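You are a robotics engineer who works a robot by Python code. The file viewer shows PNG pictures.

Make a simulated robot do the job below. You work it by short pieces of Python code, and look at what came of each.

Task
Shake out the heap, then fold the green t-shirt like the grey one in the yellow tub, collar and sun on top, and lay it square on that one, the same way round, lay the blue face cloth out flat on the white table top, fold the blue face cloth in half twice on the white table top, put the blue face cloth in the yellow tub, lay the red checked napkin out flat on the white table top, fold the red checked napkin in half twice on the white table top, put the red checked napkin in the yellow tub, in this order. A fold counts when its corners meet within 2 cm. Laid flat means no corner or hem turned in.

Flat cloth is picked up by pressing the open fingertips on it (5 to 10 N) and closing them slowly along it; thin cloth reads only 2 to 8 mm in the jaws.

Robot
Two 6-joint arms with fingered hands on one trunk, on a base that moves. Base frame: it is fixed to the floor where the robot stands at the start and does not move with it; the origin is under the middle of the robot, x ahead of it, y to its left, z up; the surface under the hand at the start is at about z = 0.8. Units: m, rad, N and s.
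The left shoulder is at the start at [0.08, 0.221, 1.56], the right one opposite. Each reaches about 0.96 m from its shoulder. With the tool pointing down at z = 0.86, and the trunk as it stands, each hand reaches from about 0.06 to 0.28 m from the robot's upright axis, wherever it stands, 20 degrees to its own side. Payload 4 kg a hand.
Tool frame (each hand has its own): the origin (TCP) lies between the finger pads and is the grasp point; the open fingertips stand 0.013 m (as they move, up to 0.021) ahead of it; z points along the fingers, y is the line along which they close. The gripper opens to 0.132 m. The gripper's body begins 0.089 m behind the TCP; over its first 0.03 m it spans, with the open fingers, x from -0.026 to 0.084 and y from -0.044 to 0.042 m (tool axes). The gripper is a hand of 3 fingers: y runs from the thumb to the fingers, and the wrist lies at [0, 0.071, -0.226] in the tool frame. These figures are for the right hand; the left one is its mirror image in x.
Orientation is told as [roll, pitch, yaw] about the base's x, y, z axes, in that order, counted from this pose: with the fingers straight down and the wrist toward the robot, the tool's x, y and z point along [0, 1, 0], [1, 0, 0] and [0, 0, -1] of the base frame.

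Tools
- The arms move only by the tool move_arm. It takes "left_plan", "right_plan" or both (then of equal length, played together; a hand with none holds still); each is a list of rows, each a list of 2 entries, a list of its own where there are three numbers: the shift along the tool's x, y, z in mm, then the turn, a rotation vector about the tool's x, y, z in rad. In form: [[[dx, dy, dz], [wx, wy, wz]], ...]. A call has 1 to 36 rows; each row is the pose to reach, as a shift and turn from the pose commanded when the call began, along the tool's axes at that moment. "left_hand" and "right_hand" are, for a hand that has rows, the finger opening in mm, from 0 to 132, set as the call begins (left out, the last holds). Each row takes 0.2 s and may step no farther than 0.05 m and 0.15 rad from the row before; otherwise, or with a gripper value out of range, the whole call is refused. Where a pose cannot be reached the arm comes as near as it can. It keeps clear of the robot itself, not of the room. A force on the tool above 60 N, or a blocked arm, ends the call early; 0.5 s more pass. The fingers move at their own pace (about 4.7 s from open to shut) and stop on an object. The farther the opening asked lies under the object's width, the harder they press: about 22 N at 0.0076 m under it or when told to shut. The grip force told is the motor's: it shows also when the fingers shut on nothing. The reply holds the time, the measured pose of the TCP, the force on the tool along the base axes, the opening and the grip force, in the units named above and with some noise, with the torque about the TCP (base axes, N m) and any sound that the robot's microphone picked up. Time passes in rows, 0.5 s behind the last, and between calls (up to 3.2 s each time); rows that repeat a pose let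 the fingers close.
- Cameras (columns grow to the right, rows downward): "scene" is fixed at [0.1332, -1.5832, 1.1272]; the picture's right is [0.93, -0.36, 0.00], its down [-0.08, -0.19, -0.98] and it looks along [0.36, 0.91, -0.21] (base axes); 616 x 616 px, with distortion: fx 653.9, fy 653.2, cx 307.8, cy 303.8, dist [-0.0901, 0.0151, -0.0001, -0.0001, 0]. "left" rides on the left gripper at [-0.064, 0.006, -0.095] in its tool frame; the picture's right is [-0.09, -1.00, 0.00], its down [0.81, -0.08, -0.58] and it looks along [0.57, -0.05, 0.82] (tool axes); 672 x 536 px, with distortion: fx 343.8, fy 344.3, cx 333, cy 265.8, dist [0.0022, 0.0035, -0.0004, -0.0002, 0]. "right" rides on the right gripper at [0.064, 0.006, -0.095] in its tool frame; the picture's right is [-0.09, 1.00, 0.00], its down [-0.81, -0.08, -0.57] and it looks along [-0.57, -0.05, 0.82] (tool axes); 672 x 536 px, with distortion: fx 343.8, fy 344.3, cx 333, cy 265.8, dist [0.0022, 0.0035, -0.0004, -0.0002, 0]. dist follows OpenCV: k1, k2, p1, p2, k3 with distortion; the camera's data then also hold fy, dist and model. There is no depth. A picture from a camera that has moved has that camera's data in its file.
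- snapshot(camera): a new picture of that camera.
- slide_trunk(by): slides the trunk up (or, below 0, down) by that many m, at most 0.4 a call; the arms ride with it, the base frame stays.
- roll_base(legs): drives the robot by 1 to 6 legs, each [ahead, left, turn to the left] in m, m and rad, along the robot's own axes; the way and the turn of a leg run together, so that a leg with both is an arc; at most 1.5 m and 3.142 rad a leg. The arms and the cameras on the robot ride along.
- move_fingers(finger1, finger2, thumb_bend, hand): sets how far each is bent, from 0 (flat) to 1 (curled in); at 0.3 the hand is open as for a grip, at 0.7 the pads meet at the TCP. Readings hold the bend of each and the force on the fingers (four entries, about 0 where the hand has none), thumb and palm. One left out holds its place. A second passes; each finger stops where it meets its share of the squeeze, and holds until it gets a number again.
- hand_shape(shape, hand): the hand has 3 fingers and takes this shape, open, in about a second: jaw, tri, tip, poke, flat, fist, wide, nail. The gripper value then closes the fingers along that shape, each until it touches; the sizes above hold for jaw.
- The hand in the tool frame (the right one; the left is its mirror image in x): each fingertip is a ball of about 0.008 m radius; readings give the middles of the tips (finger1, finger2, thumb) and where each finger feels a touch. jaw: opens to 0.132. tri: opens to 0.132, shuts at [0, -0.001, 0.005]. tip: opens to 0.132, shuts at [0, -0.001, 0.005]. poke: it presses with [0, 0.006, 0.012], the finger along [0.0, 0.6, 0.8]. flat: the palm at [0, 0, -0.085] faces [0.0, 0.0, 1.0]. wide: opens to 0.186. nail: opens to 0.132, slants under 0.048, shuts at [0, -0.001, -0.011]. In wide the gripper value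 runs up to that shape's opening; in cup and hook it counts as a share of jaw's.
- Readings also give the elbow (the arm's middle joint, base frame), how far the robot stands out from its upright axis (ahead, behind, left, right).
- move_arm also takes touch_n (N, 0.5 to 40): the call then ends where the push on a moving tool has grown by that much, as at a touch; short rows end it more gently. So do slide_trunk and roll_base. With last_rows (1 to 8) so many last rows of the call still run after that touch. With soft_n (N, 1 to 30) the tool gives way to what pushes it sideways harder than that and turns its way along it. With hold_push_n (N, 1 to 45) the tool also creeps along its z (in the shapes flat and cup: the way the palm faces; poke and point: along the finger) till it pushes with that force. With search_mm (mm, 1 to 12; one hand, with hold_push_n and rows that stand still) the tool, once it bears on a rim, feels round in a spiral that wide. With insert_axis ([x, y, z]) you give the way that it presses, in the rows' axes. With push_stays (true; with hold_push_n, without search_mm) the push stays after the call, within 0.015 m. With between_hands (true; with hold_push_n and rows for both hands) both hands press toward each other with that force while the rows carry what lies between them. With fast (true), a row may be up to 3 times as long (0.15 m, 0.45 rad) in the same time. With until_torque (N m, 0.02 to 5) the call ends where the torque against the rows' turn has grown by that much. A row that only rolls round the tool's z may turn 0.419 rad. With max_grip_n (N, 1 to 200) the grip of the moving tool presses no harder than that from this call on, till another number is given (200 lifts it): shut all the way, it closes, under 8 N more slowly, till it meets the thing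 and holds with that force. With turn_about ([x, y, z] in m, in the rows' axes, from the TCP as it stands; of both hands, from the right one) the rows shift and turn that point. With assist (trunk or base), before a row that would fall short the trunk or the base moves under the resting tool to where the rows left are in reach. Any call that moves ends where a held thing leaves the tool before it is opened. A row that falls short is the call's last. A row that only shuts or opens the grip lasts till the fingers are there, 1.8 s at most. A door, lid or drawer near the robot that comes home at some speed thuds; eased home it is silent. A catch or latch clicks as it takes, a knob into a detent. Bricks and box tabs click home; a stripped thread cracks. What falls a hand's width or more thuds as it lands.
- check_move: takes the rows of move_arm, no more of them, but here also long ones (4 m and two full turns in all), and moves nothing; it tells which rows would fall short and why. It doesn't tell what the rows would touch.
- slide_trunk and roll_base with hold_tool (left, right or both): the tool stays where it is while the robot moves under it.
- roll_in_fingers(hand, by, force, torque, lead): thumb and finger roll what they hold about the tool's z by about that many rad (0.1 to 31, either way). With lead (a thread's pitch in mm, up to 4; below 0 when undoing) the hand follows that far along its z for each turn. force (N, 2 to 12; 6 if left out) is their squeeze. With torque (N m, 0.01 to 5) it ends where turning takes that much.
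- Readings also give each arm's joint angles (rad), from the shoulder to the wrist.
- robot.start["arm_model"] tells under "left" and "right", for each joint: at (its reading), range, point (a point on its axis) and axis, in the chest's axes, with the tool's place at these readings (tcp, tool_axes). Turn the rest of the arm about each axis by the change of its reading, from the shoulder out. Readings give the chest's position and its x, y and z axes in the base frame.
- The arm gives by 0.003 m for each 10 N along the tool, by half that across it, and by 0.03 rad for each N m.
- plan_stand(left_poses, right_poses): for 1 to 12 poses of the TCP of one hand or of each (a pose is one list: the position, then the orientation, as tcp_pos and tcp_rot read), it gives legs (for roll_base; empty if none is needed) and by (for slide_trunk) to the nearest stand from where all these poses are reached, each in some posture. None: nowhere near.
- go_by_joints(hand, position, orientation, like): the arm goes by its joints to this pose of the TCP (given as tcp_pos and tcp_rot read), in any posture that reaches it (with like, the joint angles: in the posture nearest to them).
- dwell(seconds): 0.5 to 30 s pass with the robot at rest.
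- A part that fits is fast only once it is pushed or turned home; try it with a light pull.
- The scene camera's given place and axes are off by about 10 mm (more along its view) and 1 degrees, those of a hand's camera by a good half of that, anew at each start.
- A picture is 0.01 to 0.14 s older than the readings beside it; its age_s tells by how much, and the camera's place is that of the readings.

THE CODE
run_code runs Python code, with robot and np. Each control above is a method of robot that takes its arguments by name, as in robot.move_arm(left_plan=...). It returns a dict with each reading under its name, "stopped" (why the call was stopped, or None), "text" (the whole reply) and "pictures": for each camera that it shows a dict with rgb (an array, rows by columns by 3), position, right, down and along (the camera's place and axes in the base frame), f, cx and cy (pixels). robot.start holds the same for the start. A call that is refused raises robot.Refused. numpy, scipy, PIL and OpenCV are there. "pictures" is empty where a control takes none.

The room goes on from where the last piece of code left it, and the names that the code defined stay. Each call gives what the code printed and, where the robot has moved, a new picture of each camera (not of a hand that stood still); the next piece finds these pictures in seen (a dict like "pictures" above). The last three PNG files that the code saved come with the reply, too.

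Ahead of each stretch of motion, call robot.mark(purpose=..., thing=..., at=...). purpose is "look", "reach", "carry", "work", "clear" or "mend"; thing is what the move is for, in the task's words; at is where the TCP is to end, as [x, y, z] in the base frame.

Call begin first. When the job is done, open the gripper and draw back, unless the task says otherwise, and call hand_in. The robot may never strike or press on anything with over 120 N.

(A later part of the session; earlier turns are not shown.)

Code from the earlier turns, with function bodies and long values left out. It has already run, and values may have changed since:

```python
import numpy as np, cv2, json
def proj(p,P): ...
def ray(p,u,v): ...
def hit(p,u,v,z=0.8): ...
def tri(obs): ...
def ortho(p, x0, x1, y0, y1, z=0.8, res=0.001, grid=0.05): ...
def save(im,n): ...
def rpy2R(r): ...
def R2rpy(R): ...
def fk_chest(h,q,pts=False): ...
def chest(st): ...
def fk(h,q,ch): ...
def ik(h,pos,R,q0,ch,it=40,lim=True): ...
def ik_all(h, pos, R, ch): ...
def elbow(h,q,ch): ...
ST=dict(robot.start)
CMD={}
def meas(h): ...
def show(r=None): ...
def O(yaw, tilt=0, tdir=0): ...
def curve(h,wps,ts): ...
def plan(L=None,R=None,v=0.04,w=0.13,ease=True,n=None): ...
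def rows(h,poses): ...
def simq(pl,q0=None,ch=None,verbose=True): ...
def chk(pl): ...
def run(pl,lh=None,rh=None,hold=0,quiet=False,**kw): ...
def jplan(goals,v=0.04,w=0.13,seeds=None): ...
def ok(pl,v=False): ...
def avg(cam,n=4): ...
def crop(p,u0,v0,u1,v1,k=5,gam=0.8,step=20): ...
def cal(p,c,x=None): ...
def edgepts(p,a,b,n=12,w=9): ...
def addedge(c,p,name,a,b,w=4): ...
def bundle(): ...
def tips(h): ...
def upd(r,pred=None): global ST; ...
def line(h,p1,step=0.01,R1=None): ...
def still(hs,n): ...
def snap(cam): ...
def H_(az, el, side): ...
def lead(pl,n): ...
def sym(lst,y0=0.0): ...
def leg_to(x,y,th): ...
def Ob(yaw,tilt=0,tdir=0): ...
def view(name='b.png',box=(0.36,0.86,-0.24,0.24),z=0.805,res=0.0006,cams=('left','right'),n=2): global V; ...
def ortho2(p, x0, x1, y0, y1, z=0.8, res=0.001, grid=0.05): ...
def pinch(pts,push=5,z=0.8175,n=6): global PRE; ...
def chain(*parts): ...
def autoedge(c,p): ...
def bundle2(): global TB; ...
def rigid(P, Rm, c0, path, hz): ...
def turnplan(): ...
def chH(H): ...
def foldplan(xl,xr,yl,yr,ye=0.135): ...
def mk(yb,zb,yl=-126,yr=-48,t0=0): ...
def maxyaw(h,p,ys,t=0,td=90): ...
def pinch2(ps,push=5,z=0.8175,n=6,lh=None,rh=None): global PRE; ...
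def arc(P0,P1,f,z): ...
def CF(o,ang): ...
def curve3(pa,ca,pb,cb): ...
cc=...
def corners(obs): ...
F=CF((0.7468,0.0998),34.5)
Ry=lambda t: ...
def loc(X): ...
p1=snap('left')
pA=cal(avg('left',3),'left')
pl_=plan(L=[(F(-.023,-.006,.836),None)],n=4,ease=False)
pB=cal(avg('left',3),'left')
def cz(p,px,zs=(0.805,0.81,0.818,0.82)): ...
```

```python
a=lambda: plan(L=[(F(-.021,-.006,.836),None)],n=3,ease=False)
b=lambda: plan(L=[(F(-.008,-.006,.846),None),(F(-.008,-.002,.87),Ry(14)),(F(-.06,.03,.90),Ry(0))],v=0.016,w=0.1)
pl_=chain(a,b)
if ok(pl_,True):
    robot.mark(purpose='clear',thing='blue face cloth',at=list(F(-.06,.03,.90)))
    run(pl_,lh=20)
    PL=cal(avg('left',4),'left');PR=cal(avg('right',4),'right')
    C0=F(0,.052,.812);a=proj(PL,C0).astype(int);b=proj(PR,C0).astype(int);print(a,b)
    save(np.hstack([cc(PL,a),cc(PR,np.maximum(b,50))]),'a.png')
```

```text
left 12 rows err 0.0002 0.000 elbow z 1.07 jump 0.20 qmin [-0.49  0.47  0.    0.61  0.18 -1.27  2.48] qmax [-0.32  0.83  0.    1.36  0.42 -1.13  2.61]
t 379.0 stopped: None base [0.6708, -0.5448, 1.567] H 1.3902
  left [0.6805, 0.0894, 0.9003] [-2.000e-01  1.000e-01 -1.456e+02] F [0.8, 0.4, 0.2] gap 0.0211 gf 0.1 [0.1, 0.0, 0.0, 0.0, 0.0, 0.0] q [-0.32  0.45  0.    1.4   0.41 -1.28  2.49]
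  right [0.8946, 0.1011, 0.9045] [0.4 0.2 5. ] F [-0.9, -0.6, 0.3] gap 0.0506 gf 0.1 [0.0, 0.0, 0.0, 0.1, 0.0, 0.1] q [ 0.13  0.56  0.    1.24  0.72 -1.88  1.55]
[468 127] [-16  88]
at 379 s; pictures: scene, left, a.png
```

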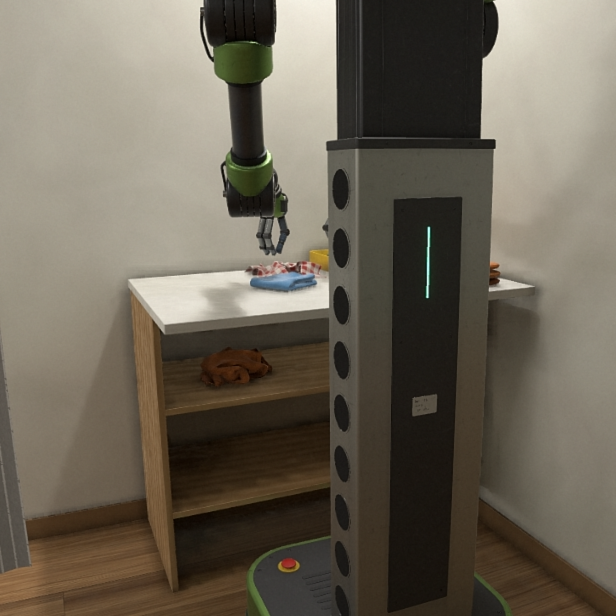

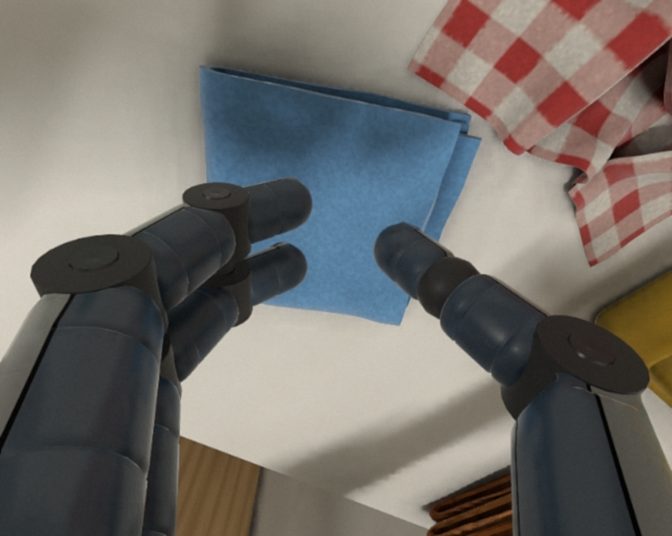

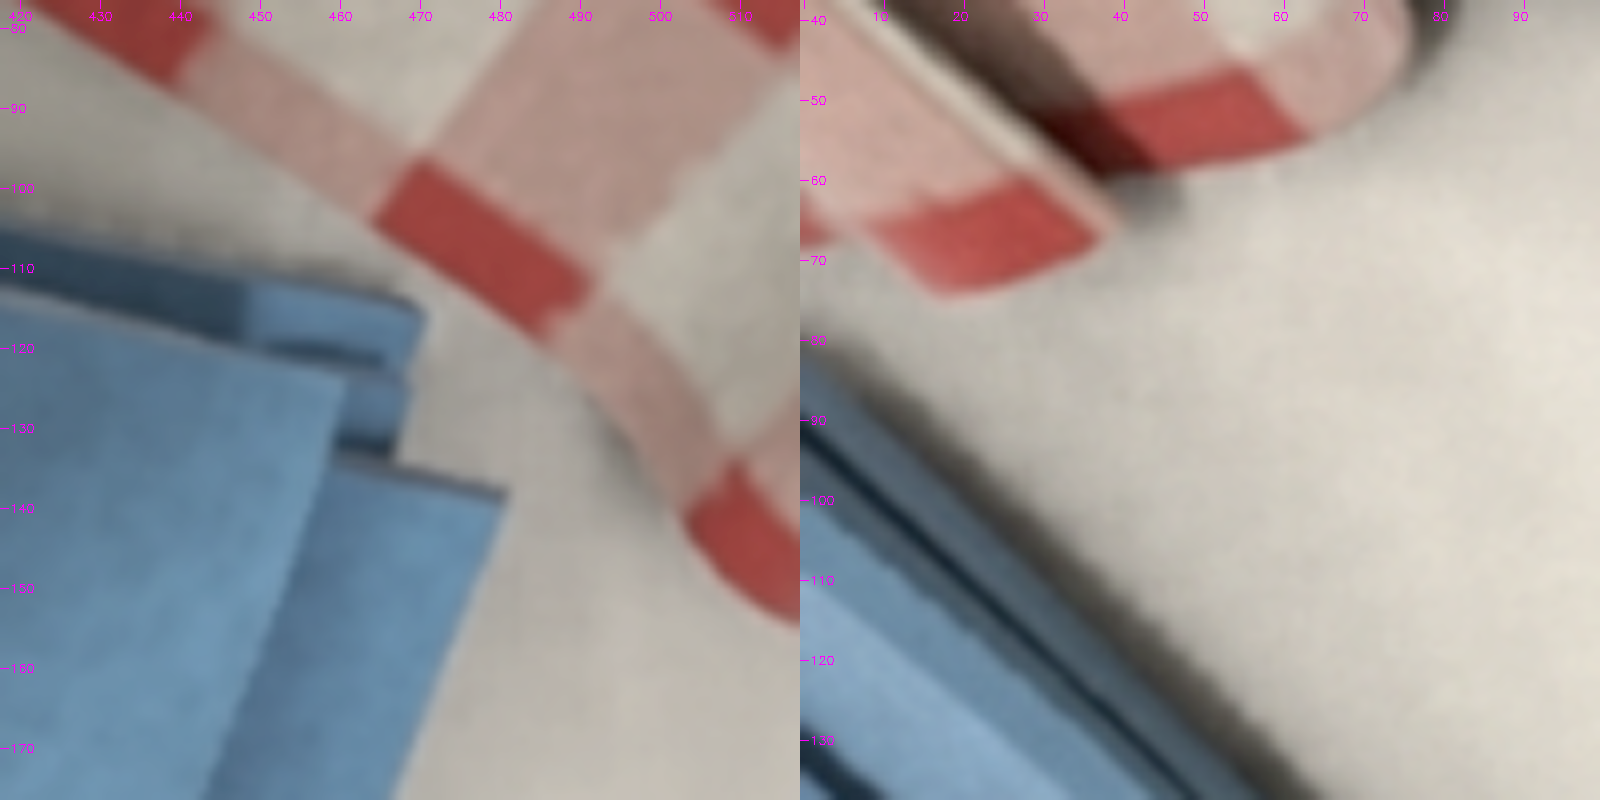

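```python
X=cz(PL,[(470.5,115.5),(468.5,124),(481,138.5),(461,123.5)]);print((np.linalg.norm(X[:,None]-X[None],axis=2)*1000).round(0))
view(box=(0.56,0.86,-0.06,0.2),z=0.815,res=0.0004)
save(crop(avg('scene',4),230,250,330,300,k=10),'a.png')
for k in ['TB','ZT']: print(k,globals()[k])
```

```text
[array([0.002, 0.056, 0.805]), array([0.   , 0.053, 0.81 ]), array([0.005, 0.049, 0.818]), array([-0.007,  0.055,  0.82 ])]
[[ 0.  3.  8.  9.]
 [ 3.  0.  7.  8.]
 [ 8.  7.  0. 14.]
 [ 9.  8. 14.  0.]]
[[ 0.  6. 15. 18.]
 [ 6.  0. 10. 13.]
 [15. 10.  0. 14.]
 [18. 13. 14.  0.]]
TB [ 0.80017606  0.31695583 -0.25061224  0.37624467  0.01847326]
ZT [0.8, 0.004]
at 379 s; pictures: b.png, a.png
```

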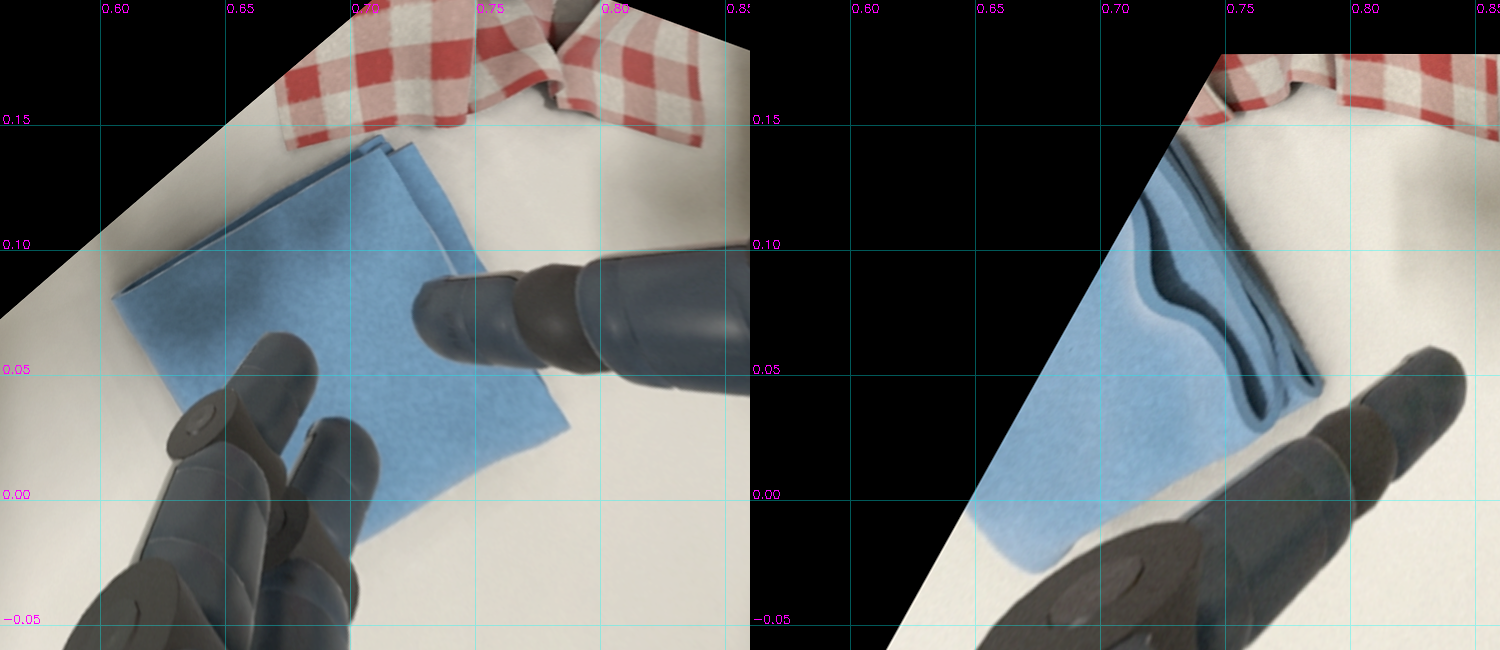

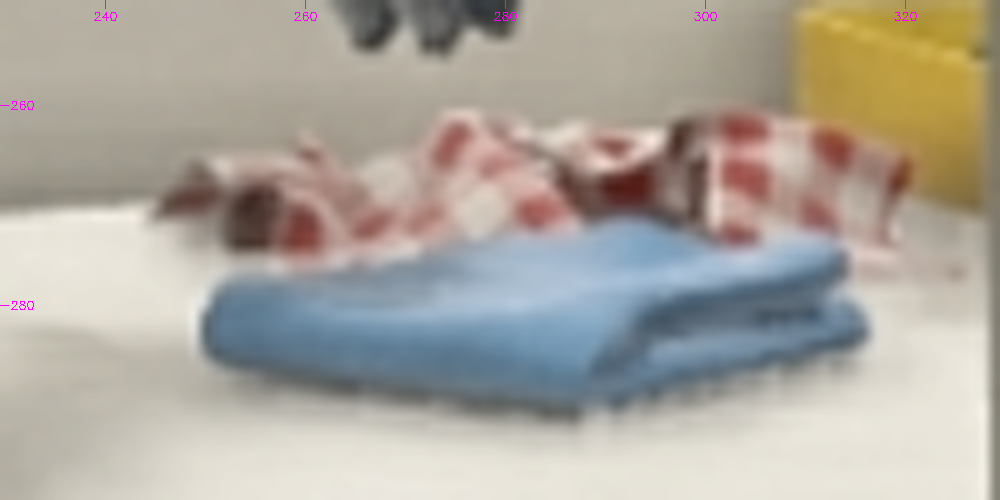

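```python
G=CF((0.7335,0.009),-57)   # a: outward from the near side, b: toward the open end
Rg=O(-53,28,127)
robot.mark(purpose='reach',thing='blue face cloth, folded side',at=list(G(-.0147,0,.827)))
pl_=plan(L=[([0.60,0.10,0.92],O(-150)),([0.51,0.10,0.93],O(-155))],R=[([0.80,0.03,0.90],O(-28,14,127)),(G(-.012,0,.868),Rg)],v=0.03)
if ok(pl_,True):
    run(pl_,rh=44,hold=1)
    view(box=(0.60,0.84,-0.08,0.16),z=0.809,res=0.0004,cams=('right',))
    save(crop(avg('scene',4),230,230,330,300,k=10),'a.png')
```

```text
left 11 rows err 0.0001 0.000 elbow z 1.07 jump 0.05 qmin [-0.31  0.46  0.    1.38  0.43 -1.59  2.12] qmax [ 0.01  0.47  0.    1.46  0.63 -1.28  2.47]
right 11 rows err 0.0000 0.000 elbow z 1.01 jump 0.16 qmin [-0.18 -0.06  0.    1.28  0.68 -1.84  1.59] qmax [ 0.12  0.53  0.    1.83  0.79 -0.72  2.4 ]
t 382.5 stopped: None base [0.6708, -0.5448, 1.567] H 1.3902
  left [0.51, 0.1007, 0.93] [-1.00e-01 -2.00e-01 -1.55e+02] F [0.8, -0.1, 0.0] gap 0.0211 gf 0.1 [0.0, 0.0, 0.0, 0.1, 0.1, 0.0] q [ 0.01  0.46  0.    1.48  0.62 -1.59  2.13]
  right [0.7271, 0.0179, 0.8684] [  0.1  28.  -52.8] F [0.3, -0.8, -0.6] gap 0.0439 gf 0.2 [0.0, 0.0, 0.1, 0.0, 0.0, 0.0] q [-0.18 -0.08  0.    1.82  0.69 -0.72  2.4 ]
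at 382 s; pictures: scene, right, left, b.png, a.png
```

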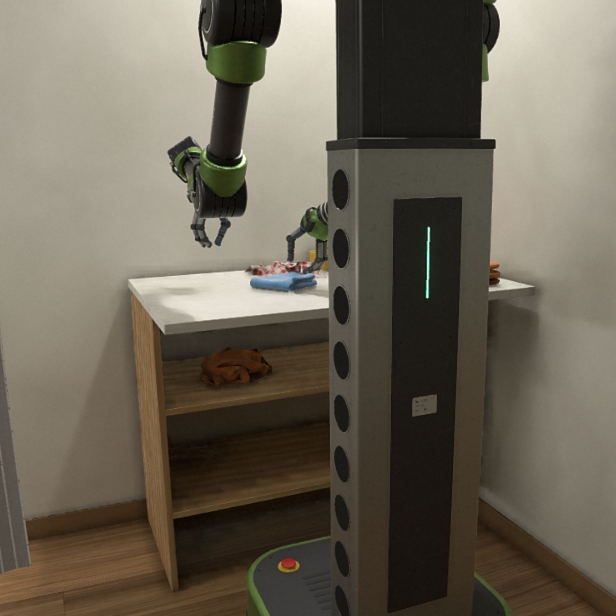

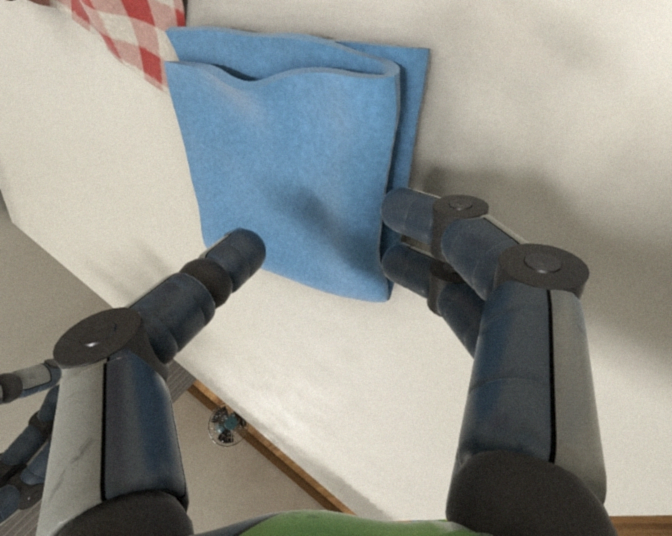

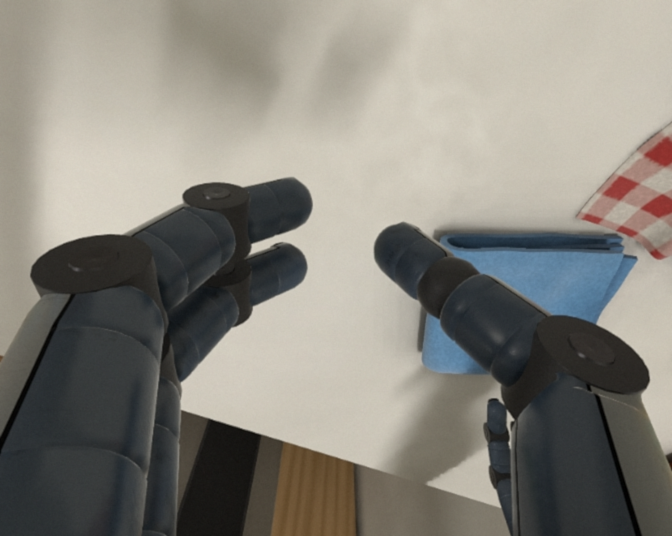

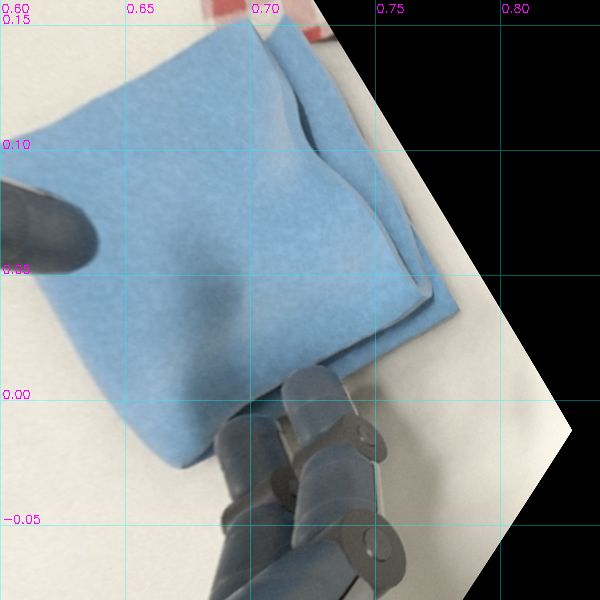

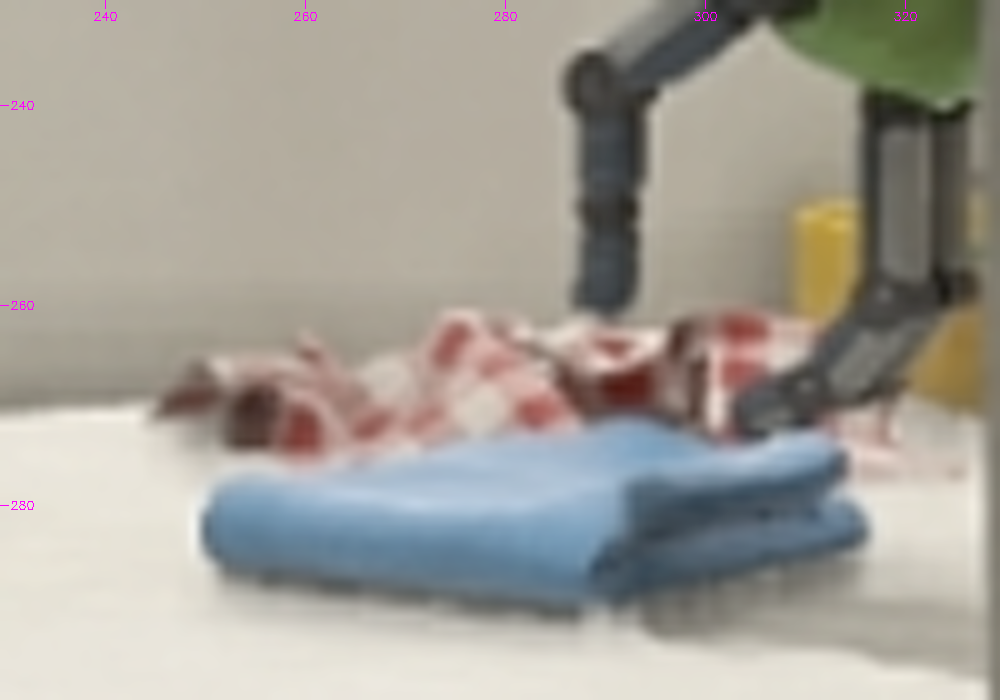

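```python
pl_=plan(R=[(G(-.011,0,.84),None),(G(-.012,0,.8265),None)],v=0.012)
run(pl_);p1=snap('right')
pl_=plan(R=[(G(-.014,0,.8215),None)],n=4,ease=False)
run(pl_,rh=0,hold=5)
print(ST['right_fingertips'])
save(p1['rgb'],'a.png');save(crop(avg('scene',4),230,230,330,300,k=10),'b.png')
```

```text
t 384.1 stopped: None base [0.6708, -0.5448, 1.567] H 1.3902
  left [0.51, 0.1006, 0.9301] [-1.00e-01 -2.00e-01 -1.55e+02] F [0.6, -0.1, 0.0] gap 0.0211 gf 0.1 [0.1, 0.0, 0.1, 0.1, 0.0, 0.0] q [ 0.01  0.46  0.    1.48  0.62 -1.59  2.13]
  right [0.7271, 0.0195, 0.8266] [  0.1  28.  -52.8] F [0.7, -1.2, 1.4] gap 0.0437 gf 0.0 [1.5, 0.0, 0.0, 0.0, 0.1, 0.0] q [-0.18 -0.07  0.    1.7   0.79 -0.63  2.27]
t 386.5 stopped: None base [0.6708, -0.5448, 1.567] H 1.3902
  left [0.51, 0.1007, 0.9301] [-1.00e-01 -2.00e-01 -1.55e+02] F [0.9, -0.1, 0.1] gap 0.0211 gf 0.0 [0.0, 0.1, 0.1, 0.0, 0.0, 0.0] q [ 0.01  0.46  0.    1.48  0.62 -1.59  2.13]
  right [0.7257, 0.0205, 0.8217] [  0.1  28.  -52.8] F [0.3, -1.0, 0.5] gap 0.0 gf 19.7 [0.1, 0.1, 0.1, 0.0, 0.0, 0.0] q [-0.18 -0.07  0.    1.68  0.8  -0.62  2.26]
[[0.0116, 0.0086, 0.0057], [-0.0123, 0.0053, 0.007], [0.0, -0.0154, 0.0063]]
at 387 s; pictures: scene, right, a.png, b.png
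```

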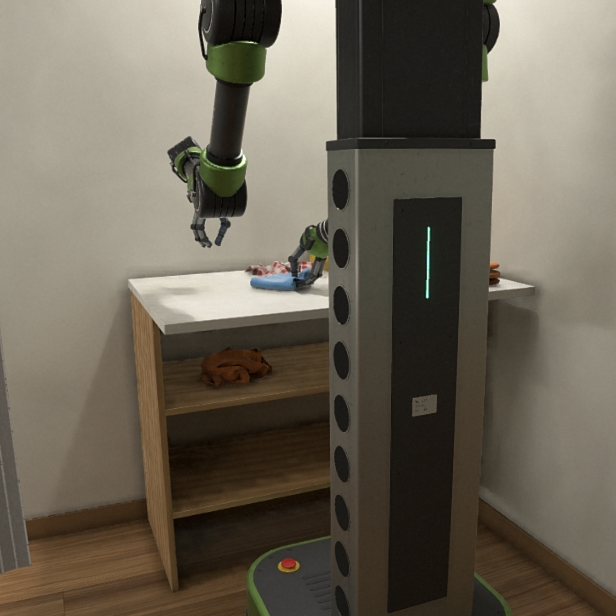

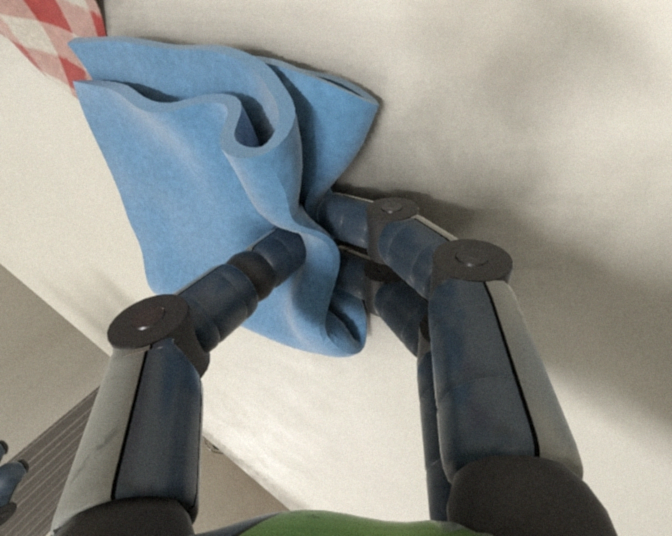

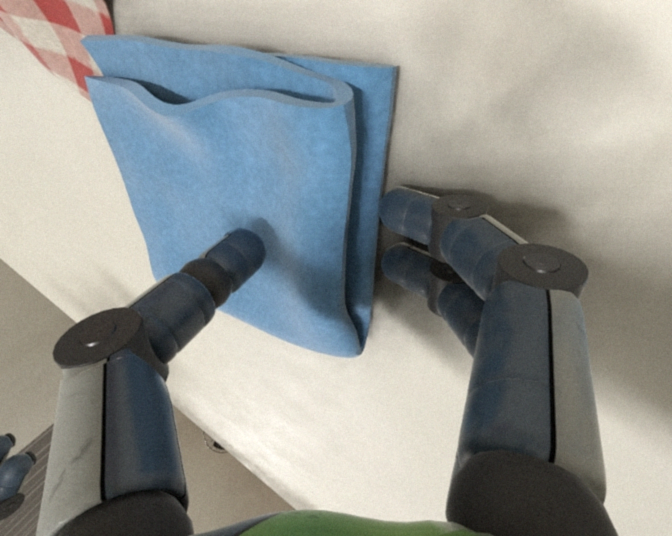

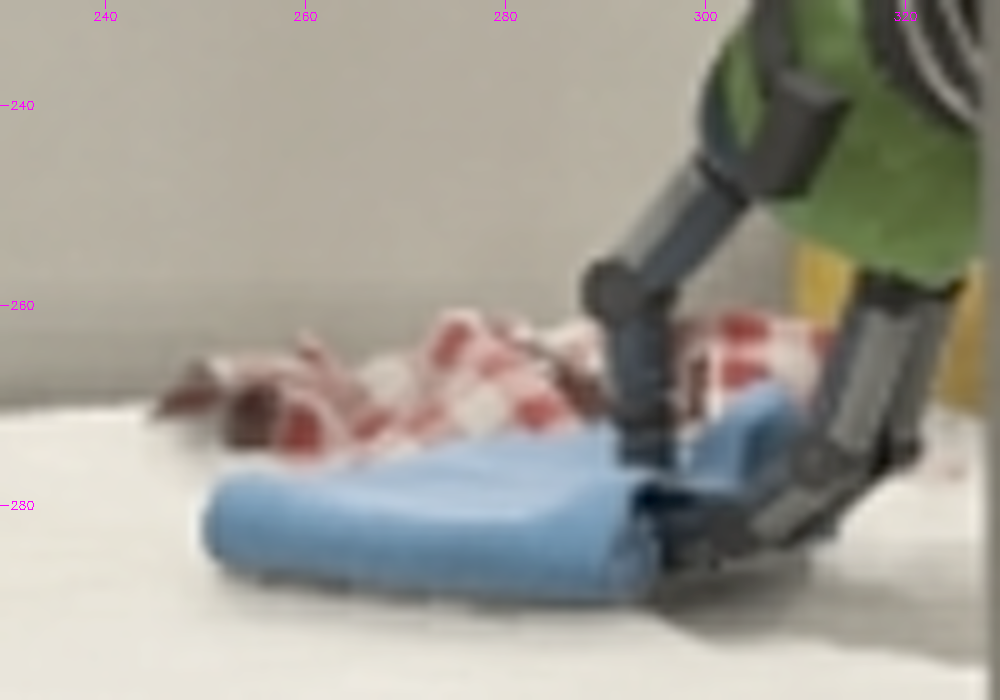

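```python
robot.mark(purpose='carry',thing='blue face cloth, to the yellow tub',at=[1.18,0.225,0.83])
pl_=plan(R=[(G(-.018,0,.865),None)],v=0.012)
run(pl_);print(ST['right_fingertips'])
save(crop(avg('scene',4),230,230,330,300,k=10),'b.png');save(crop(avg('left',3),400,200,672,460,k=3),'a.png')
```

```text
t 388.7 stopped: None base [0.6708, -0.5448, 1.567] H 1.3902
  left [0.51, 0.1008, 0.93] [-1.00e-01 -2.00e-01 -1.55e+02] F [0.7, -0.1, 0.0] gap 0.0211 gf 0.0 [0.0, 0.1, 0.1, 0.1, 0.1, 0.0] q [ 0.01  0.46  0.    1.48  0.62 -1.59  2.13]
  right [0.7235, 0.0242, 0.8644] [  0.   27.8 -52.8] F [-0.2, -0.5, -1.3] gap 0.0 gf 21.8 [0.0, 0.0, 0.0, 0.0, 0.0, 0.0] q [-0.19 -0.06  0.    1.79  0.68 -0.71  2.4 ]
[[0.0122, 0.0076, 0.0048], [-0.0123, 0.0059, 0.0061], [0.0, -0.0132, 0.0052]]
at 389 s; pictures: scene, right, b.png, a.png
```

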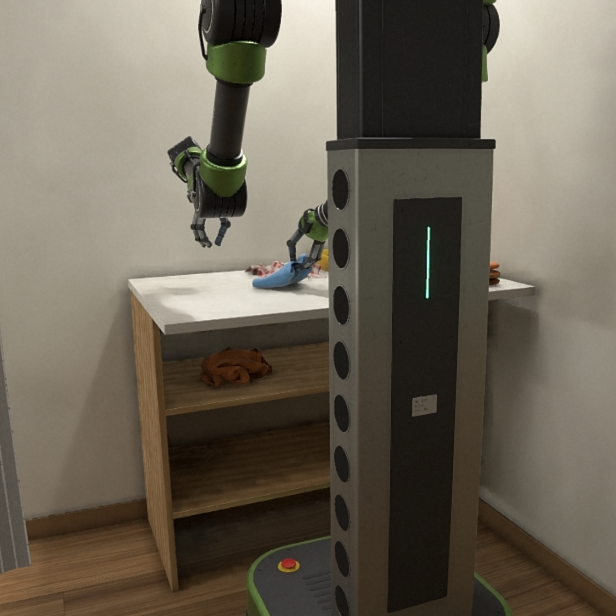

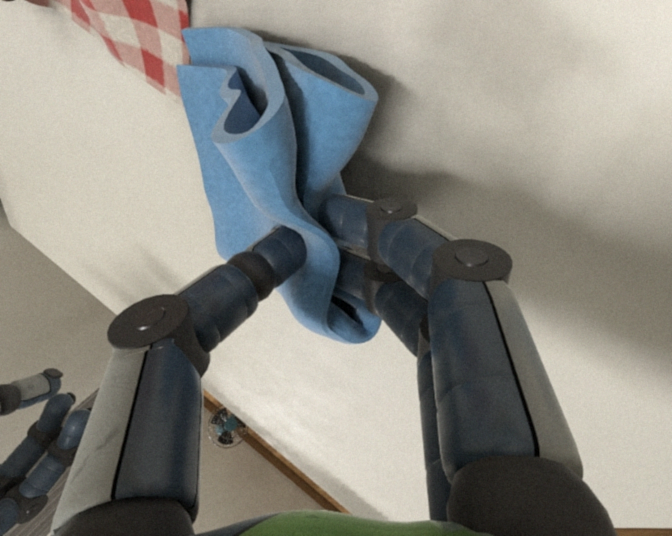

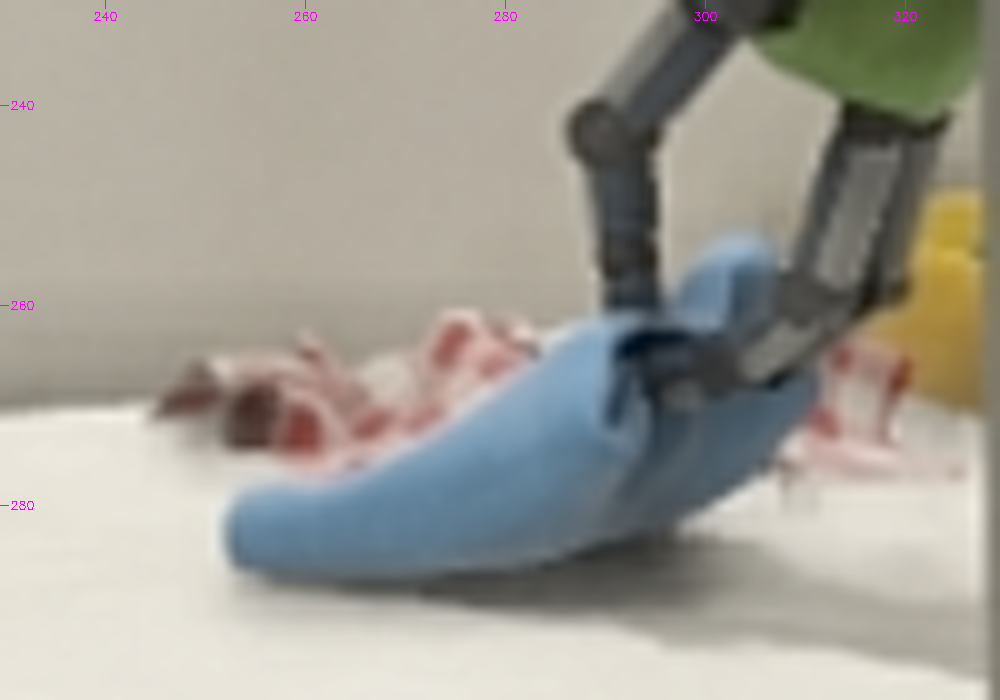

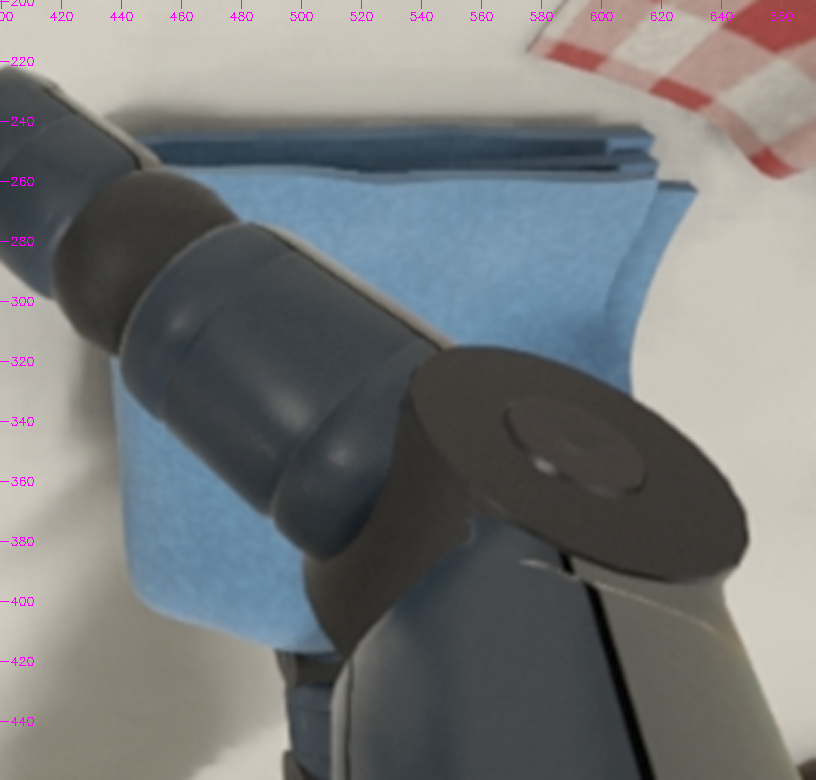

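```python
pl_=plan(R=[(G(-.04,0,.92),O(-54,30,126)),([0.73,0.06,0.985],O(-58,34,122)),([0.89,0.10,1.005],O(-75,36,105))],v=0.022)
if ok(pl_,True):
    run(pl_);print(ST['right_fingertips'])
    save(crop(avg('scene',4),270,170,350,300,k=7),'b.png')
```

```text
right 16 rows err 0.0001 0.000 elbow z 1.01 jump 0.05 qmin [-0.21 -0.04  0.    1.79  0.45 -0.83  2.42] qmax [ 0.12  0.08  0.    2.01  0.67 -0.72  2.73]
t 392.3 stopped: None base [0.6708, -0.5448, 1.567] H 1.3902
  left [0.5103, 0.1008, 0.93] [-1.00e-01 -2.00e-01 -1.55e+02] F [0.9, -0.1, -0.1] gap 0.0211 gf 0.0 [0.0, 0.0, 0.0, 0.0, 0.0, 0.1] q [ 0.01  0.46  0.    1.48  0.62 -1.59  2.13]
  right [0.8902, 0.0996, 1.0051] [ -0.1  35.8 -75. ] F [0.7, -1.3, -0.7] gap 0.0 gf 22.6 [0.0, 0.0, 0.1, 0.1, 0.0, 0.0] q [ 0.12  0.07  0.    2.    0.52 -0.83  2.68]
[[0.0116, 0.0061, 0.0055], [-0.0119, 0.0047, 0.0058], [0.0, -0.0132, 0.0052]]
at 393 s; pictures: scene, right, b.png
```

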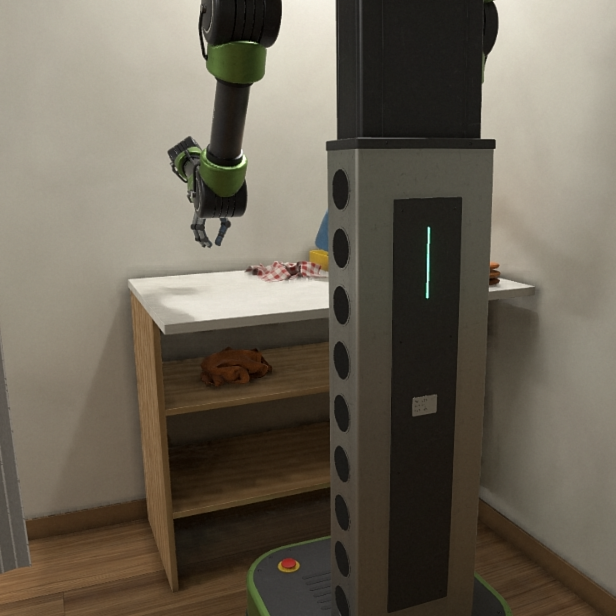

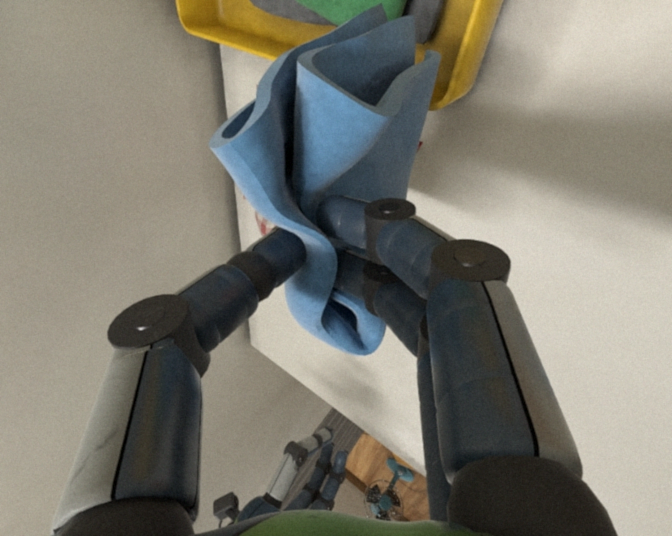

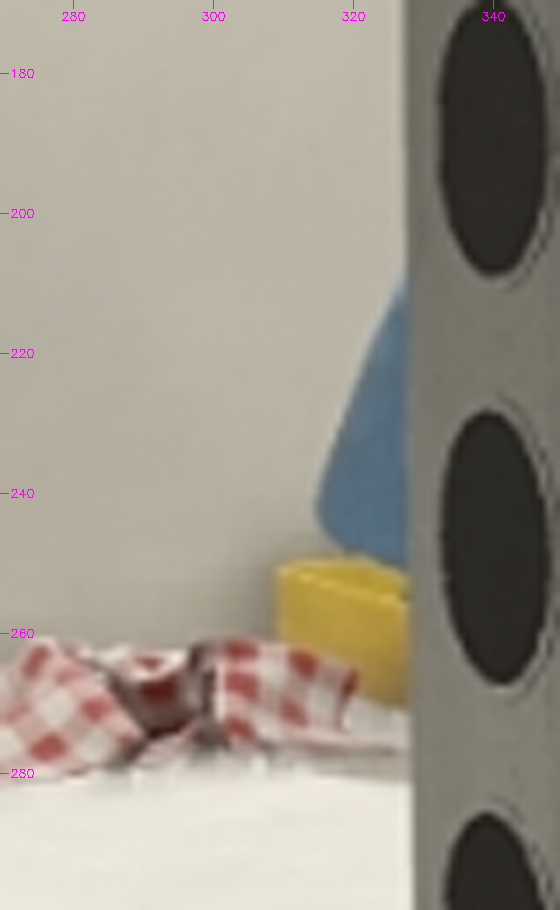

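```python
run(plan(R=[([0.895,0.105,1.03],None)],v=0.015),quiet=True)
r=robot.roll_base(legs=[leg_to(0.945,-0.385,90)]);upd(r);show();print(ST['right_fingertips'])
```

```text
t 396.3 stopped: None base [0.9445, -0.3877, 1.572] H 1.3902
  left [0.7809, 0.2542, 0.9306] [-1.000e-01 -1.000e-01 -1.548e+02] F [0.2, 0.0, -0.4] gap 0.0211 gf 0.1 [0.0, 0.0, 0.0, 0.0, 0.0, 0.0] q [ 0.01  0.46  0.    1.48  0.62 -1.59  2.13]
  right [1.1655, 0.2593, 1.0311] [  0.2  35.8 -74.7] F [0.5, -0.9, -1.4] gap 0.0 gf 21.5 [0.0, 0.0, 0.0, 0.0, 0.0, 0.0] q [ 0.13  0.11  0.    2.03  0.5  -0.9   2.71]
[[0.0116, 0.0061, 0.0055], [-0.0119, 0.0047, 0.0058], [0.0, -0.0132, 0.0052]]
at 396 s; pictures: scene, right, left
```

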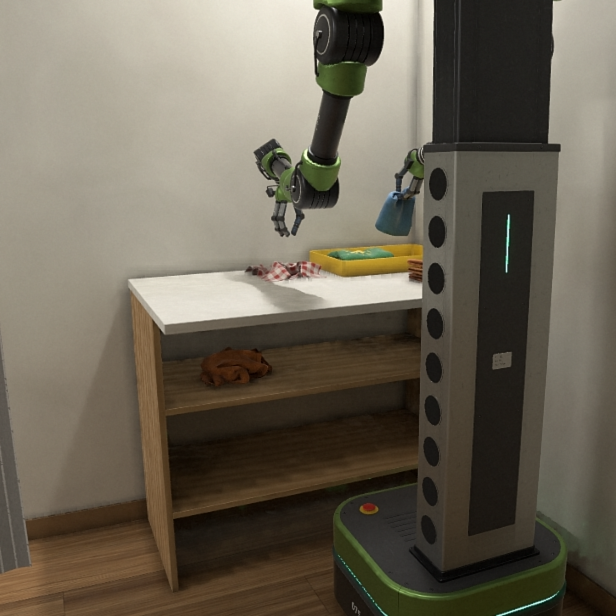

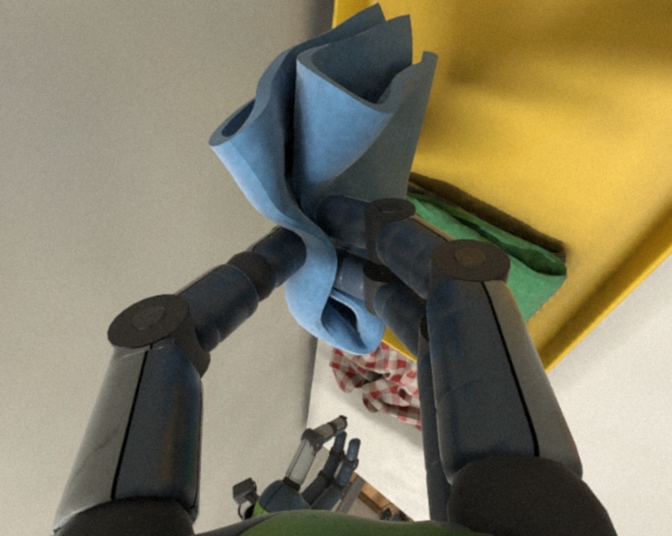

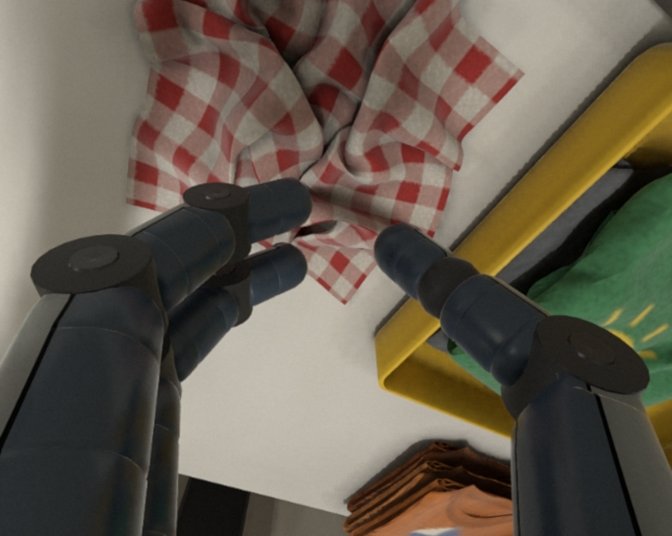

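```python
view(box=(1.0,1.32,0.08,0.42),z=0.805,res=0.0005,cams=('right',))
ps=avg('scene',4);PS=cal(ps,'scene');PR=V['right']
save(crop(ps,350,150,430,280,k=7,step=10),'a.png')
for z in(0.90,0.91,0.92): print(hit(PR,381,5,z).round(3),hit(PR,409,15,z).round(3),hit(PR,432,52,z).round(3))
print(proj(PS,CMD['right'][0]))
```

```text
[1.226 0.325 0.9  ] [1.224 0.307 0.9  ] [1.211 0.289 0.9  ]
[1.227 0.319 0.91 ] [1.226 0.302 0.91 ] [1.213 0.285 0.91 ]
[1.228 0.314 0.92 ] [1.227 0.298 0.92 ] [1.215 0.281 0.92 ]
[404.74912127 196.68048738]
at 397 s; pictures: b.png, a.png
```

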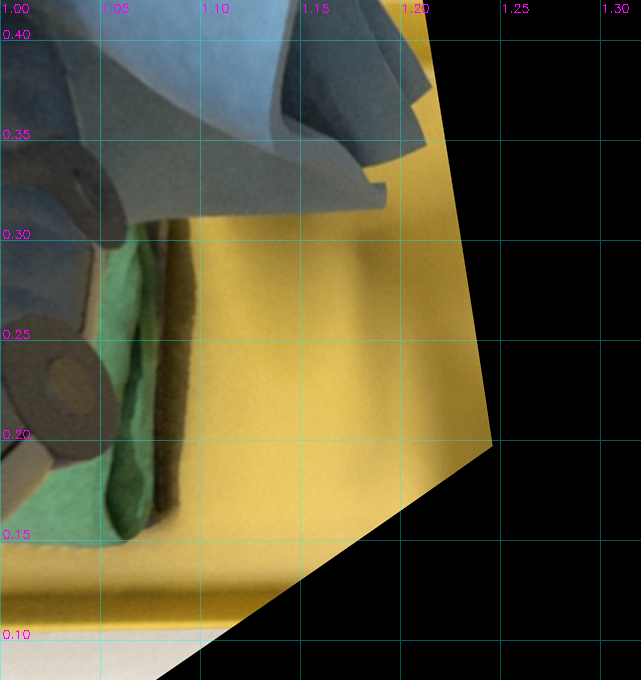

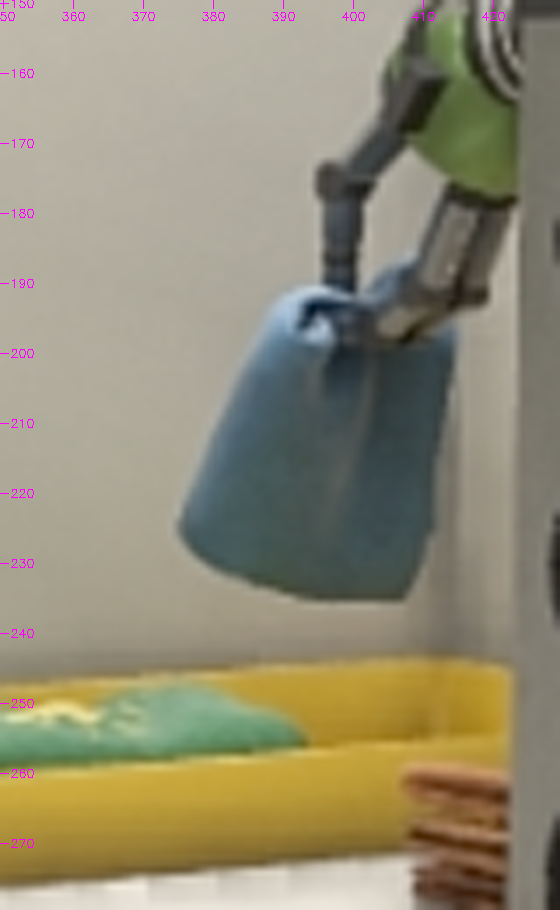

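```python
Rq=lambda y,t:O(y,t,y+180)
pl_=plan(R=[([1.184,0.285,0.985],Rq(-83,38)),([1.186,0.288,0.935],Rq(-84,38)),([1.186,0.265,0.90],Rq(-84,36)),([1.186,0.242,0.865],Rq(-84,32)),([1.186,0.228,0.832],Rq(-84,28))],v=0.012,w=0.08)
if ok(pl_,True):
    run(pl_,touch_n=6);print(ST['right_fingertips'])
    view(box=(1.0,1.32,0.08,0.42),z=0.815,res=0.0005,cams=('right',))
```

```text
right 21 rows err 0.0001 0.000 elbow z 1.02 jump 0.05 qmin [ 0.1  -0.02  0.    1.65  0.38 -0.87  2.67] qmax [ 0.13  0.12  0.    2.    0.49 -0.47  2.78]
t 406.7 stopped: None base [0.9447, -0.3875, 1.57] H 1.3902
  left [0.7828, 0.2557, 0.93] [-1.000e-01 -2.000e-01 -1.548e+02] F [0.4, 0.0, 0.3] gap 0.0211 gf 0.0 [0.1, 0.0, 0.1, 0.0, 0.1, 0.0] q [ 0.01  0.46  0.    1.48  0.62 -1.59  2.13]
  right [1.1872, 0.2292, 0.8317] [  0.1  28.1 -84. ] F [0.6, -1.7, 3.2] gap 0.0002 gf 22.3 [0.1, 0.0, 0.0, 0.0, 0.0, 0.0] q [ 0.11 -0.03  0.    1.66  0.42 -0.49  2.68]
[[0.0116, 0.0061, 0.0055], [-0.0131, 0.0059, 0.0057], [0.0, -0.0132, 0.0052]]
at 407 s; pictures: scene, right, b.png
```

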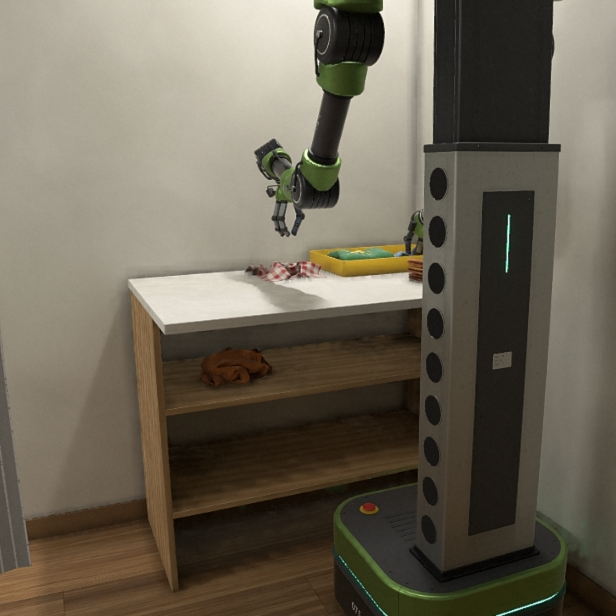

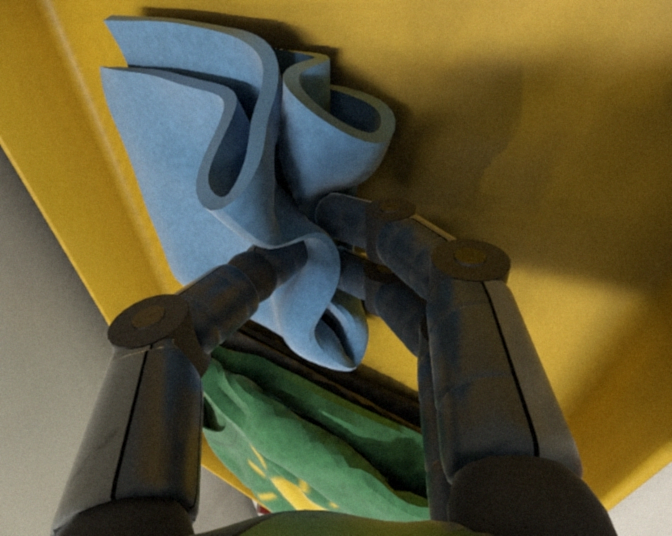

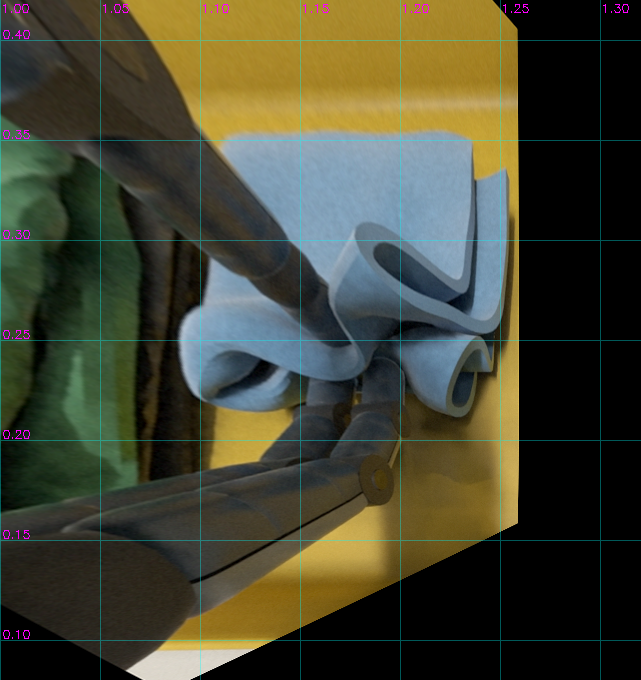

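```python
PR=cal(avg('right',6),'right');save(crop(PR,80,0,420,230,k=4,gam=0.6),'a.png');print(PR['position'])
```

```text
[1.25937287 0.17706851 0.92095035]
at 407 s; pictures: a.png
```

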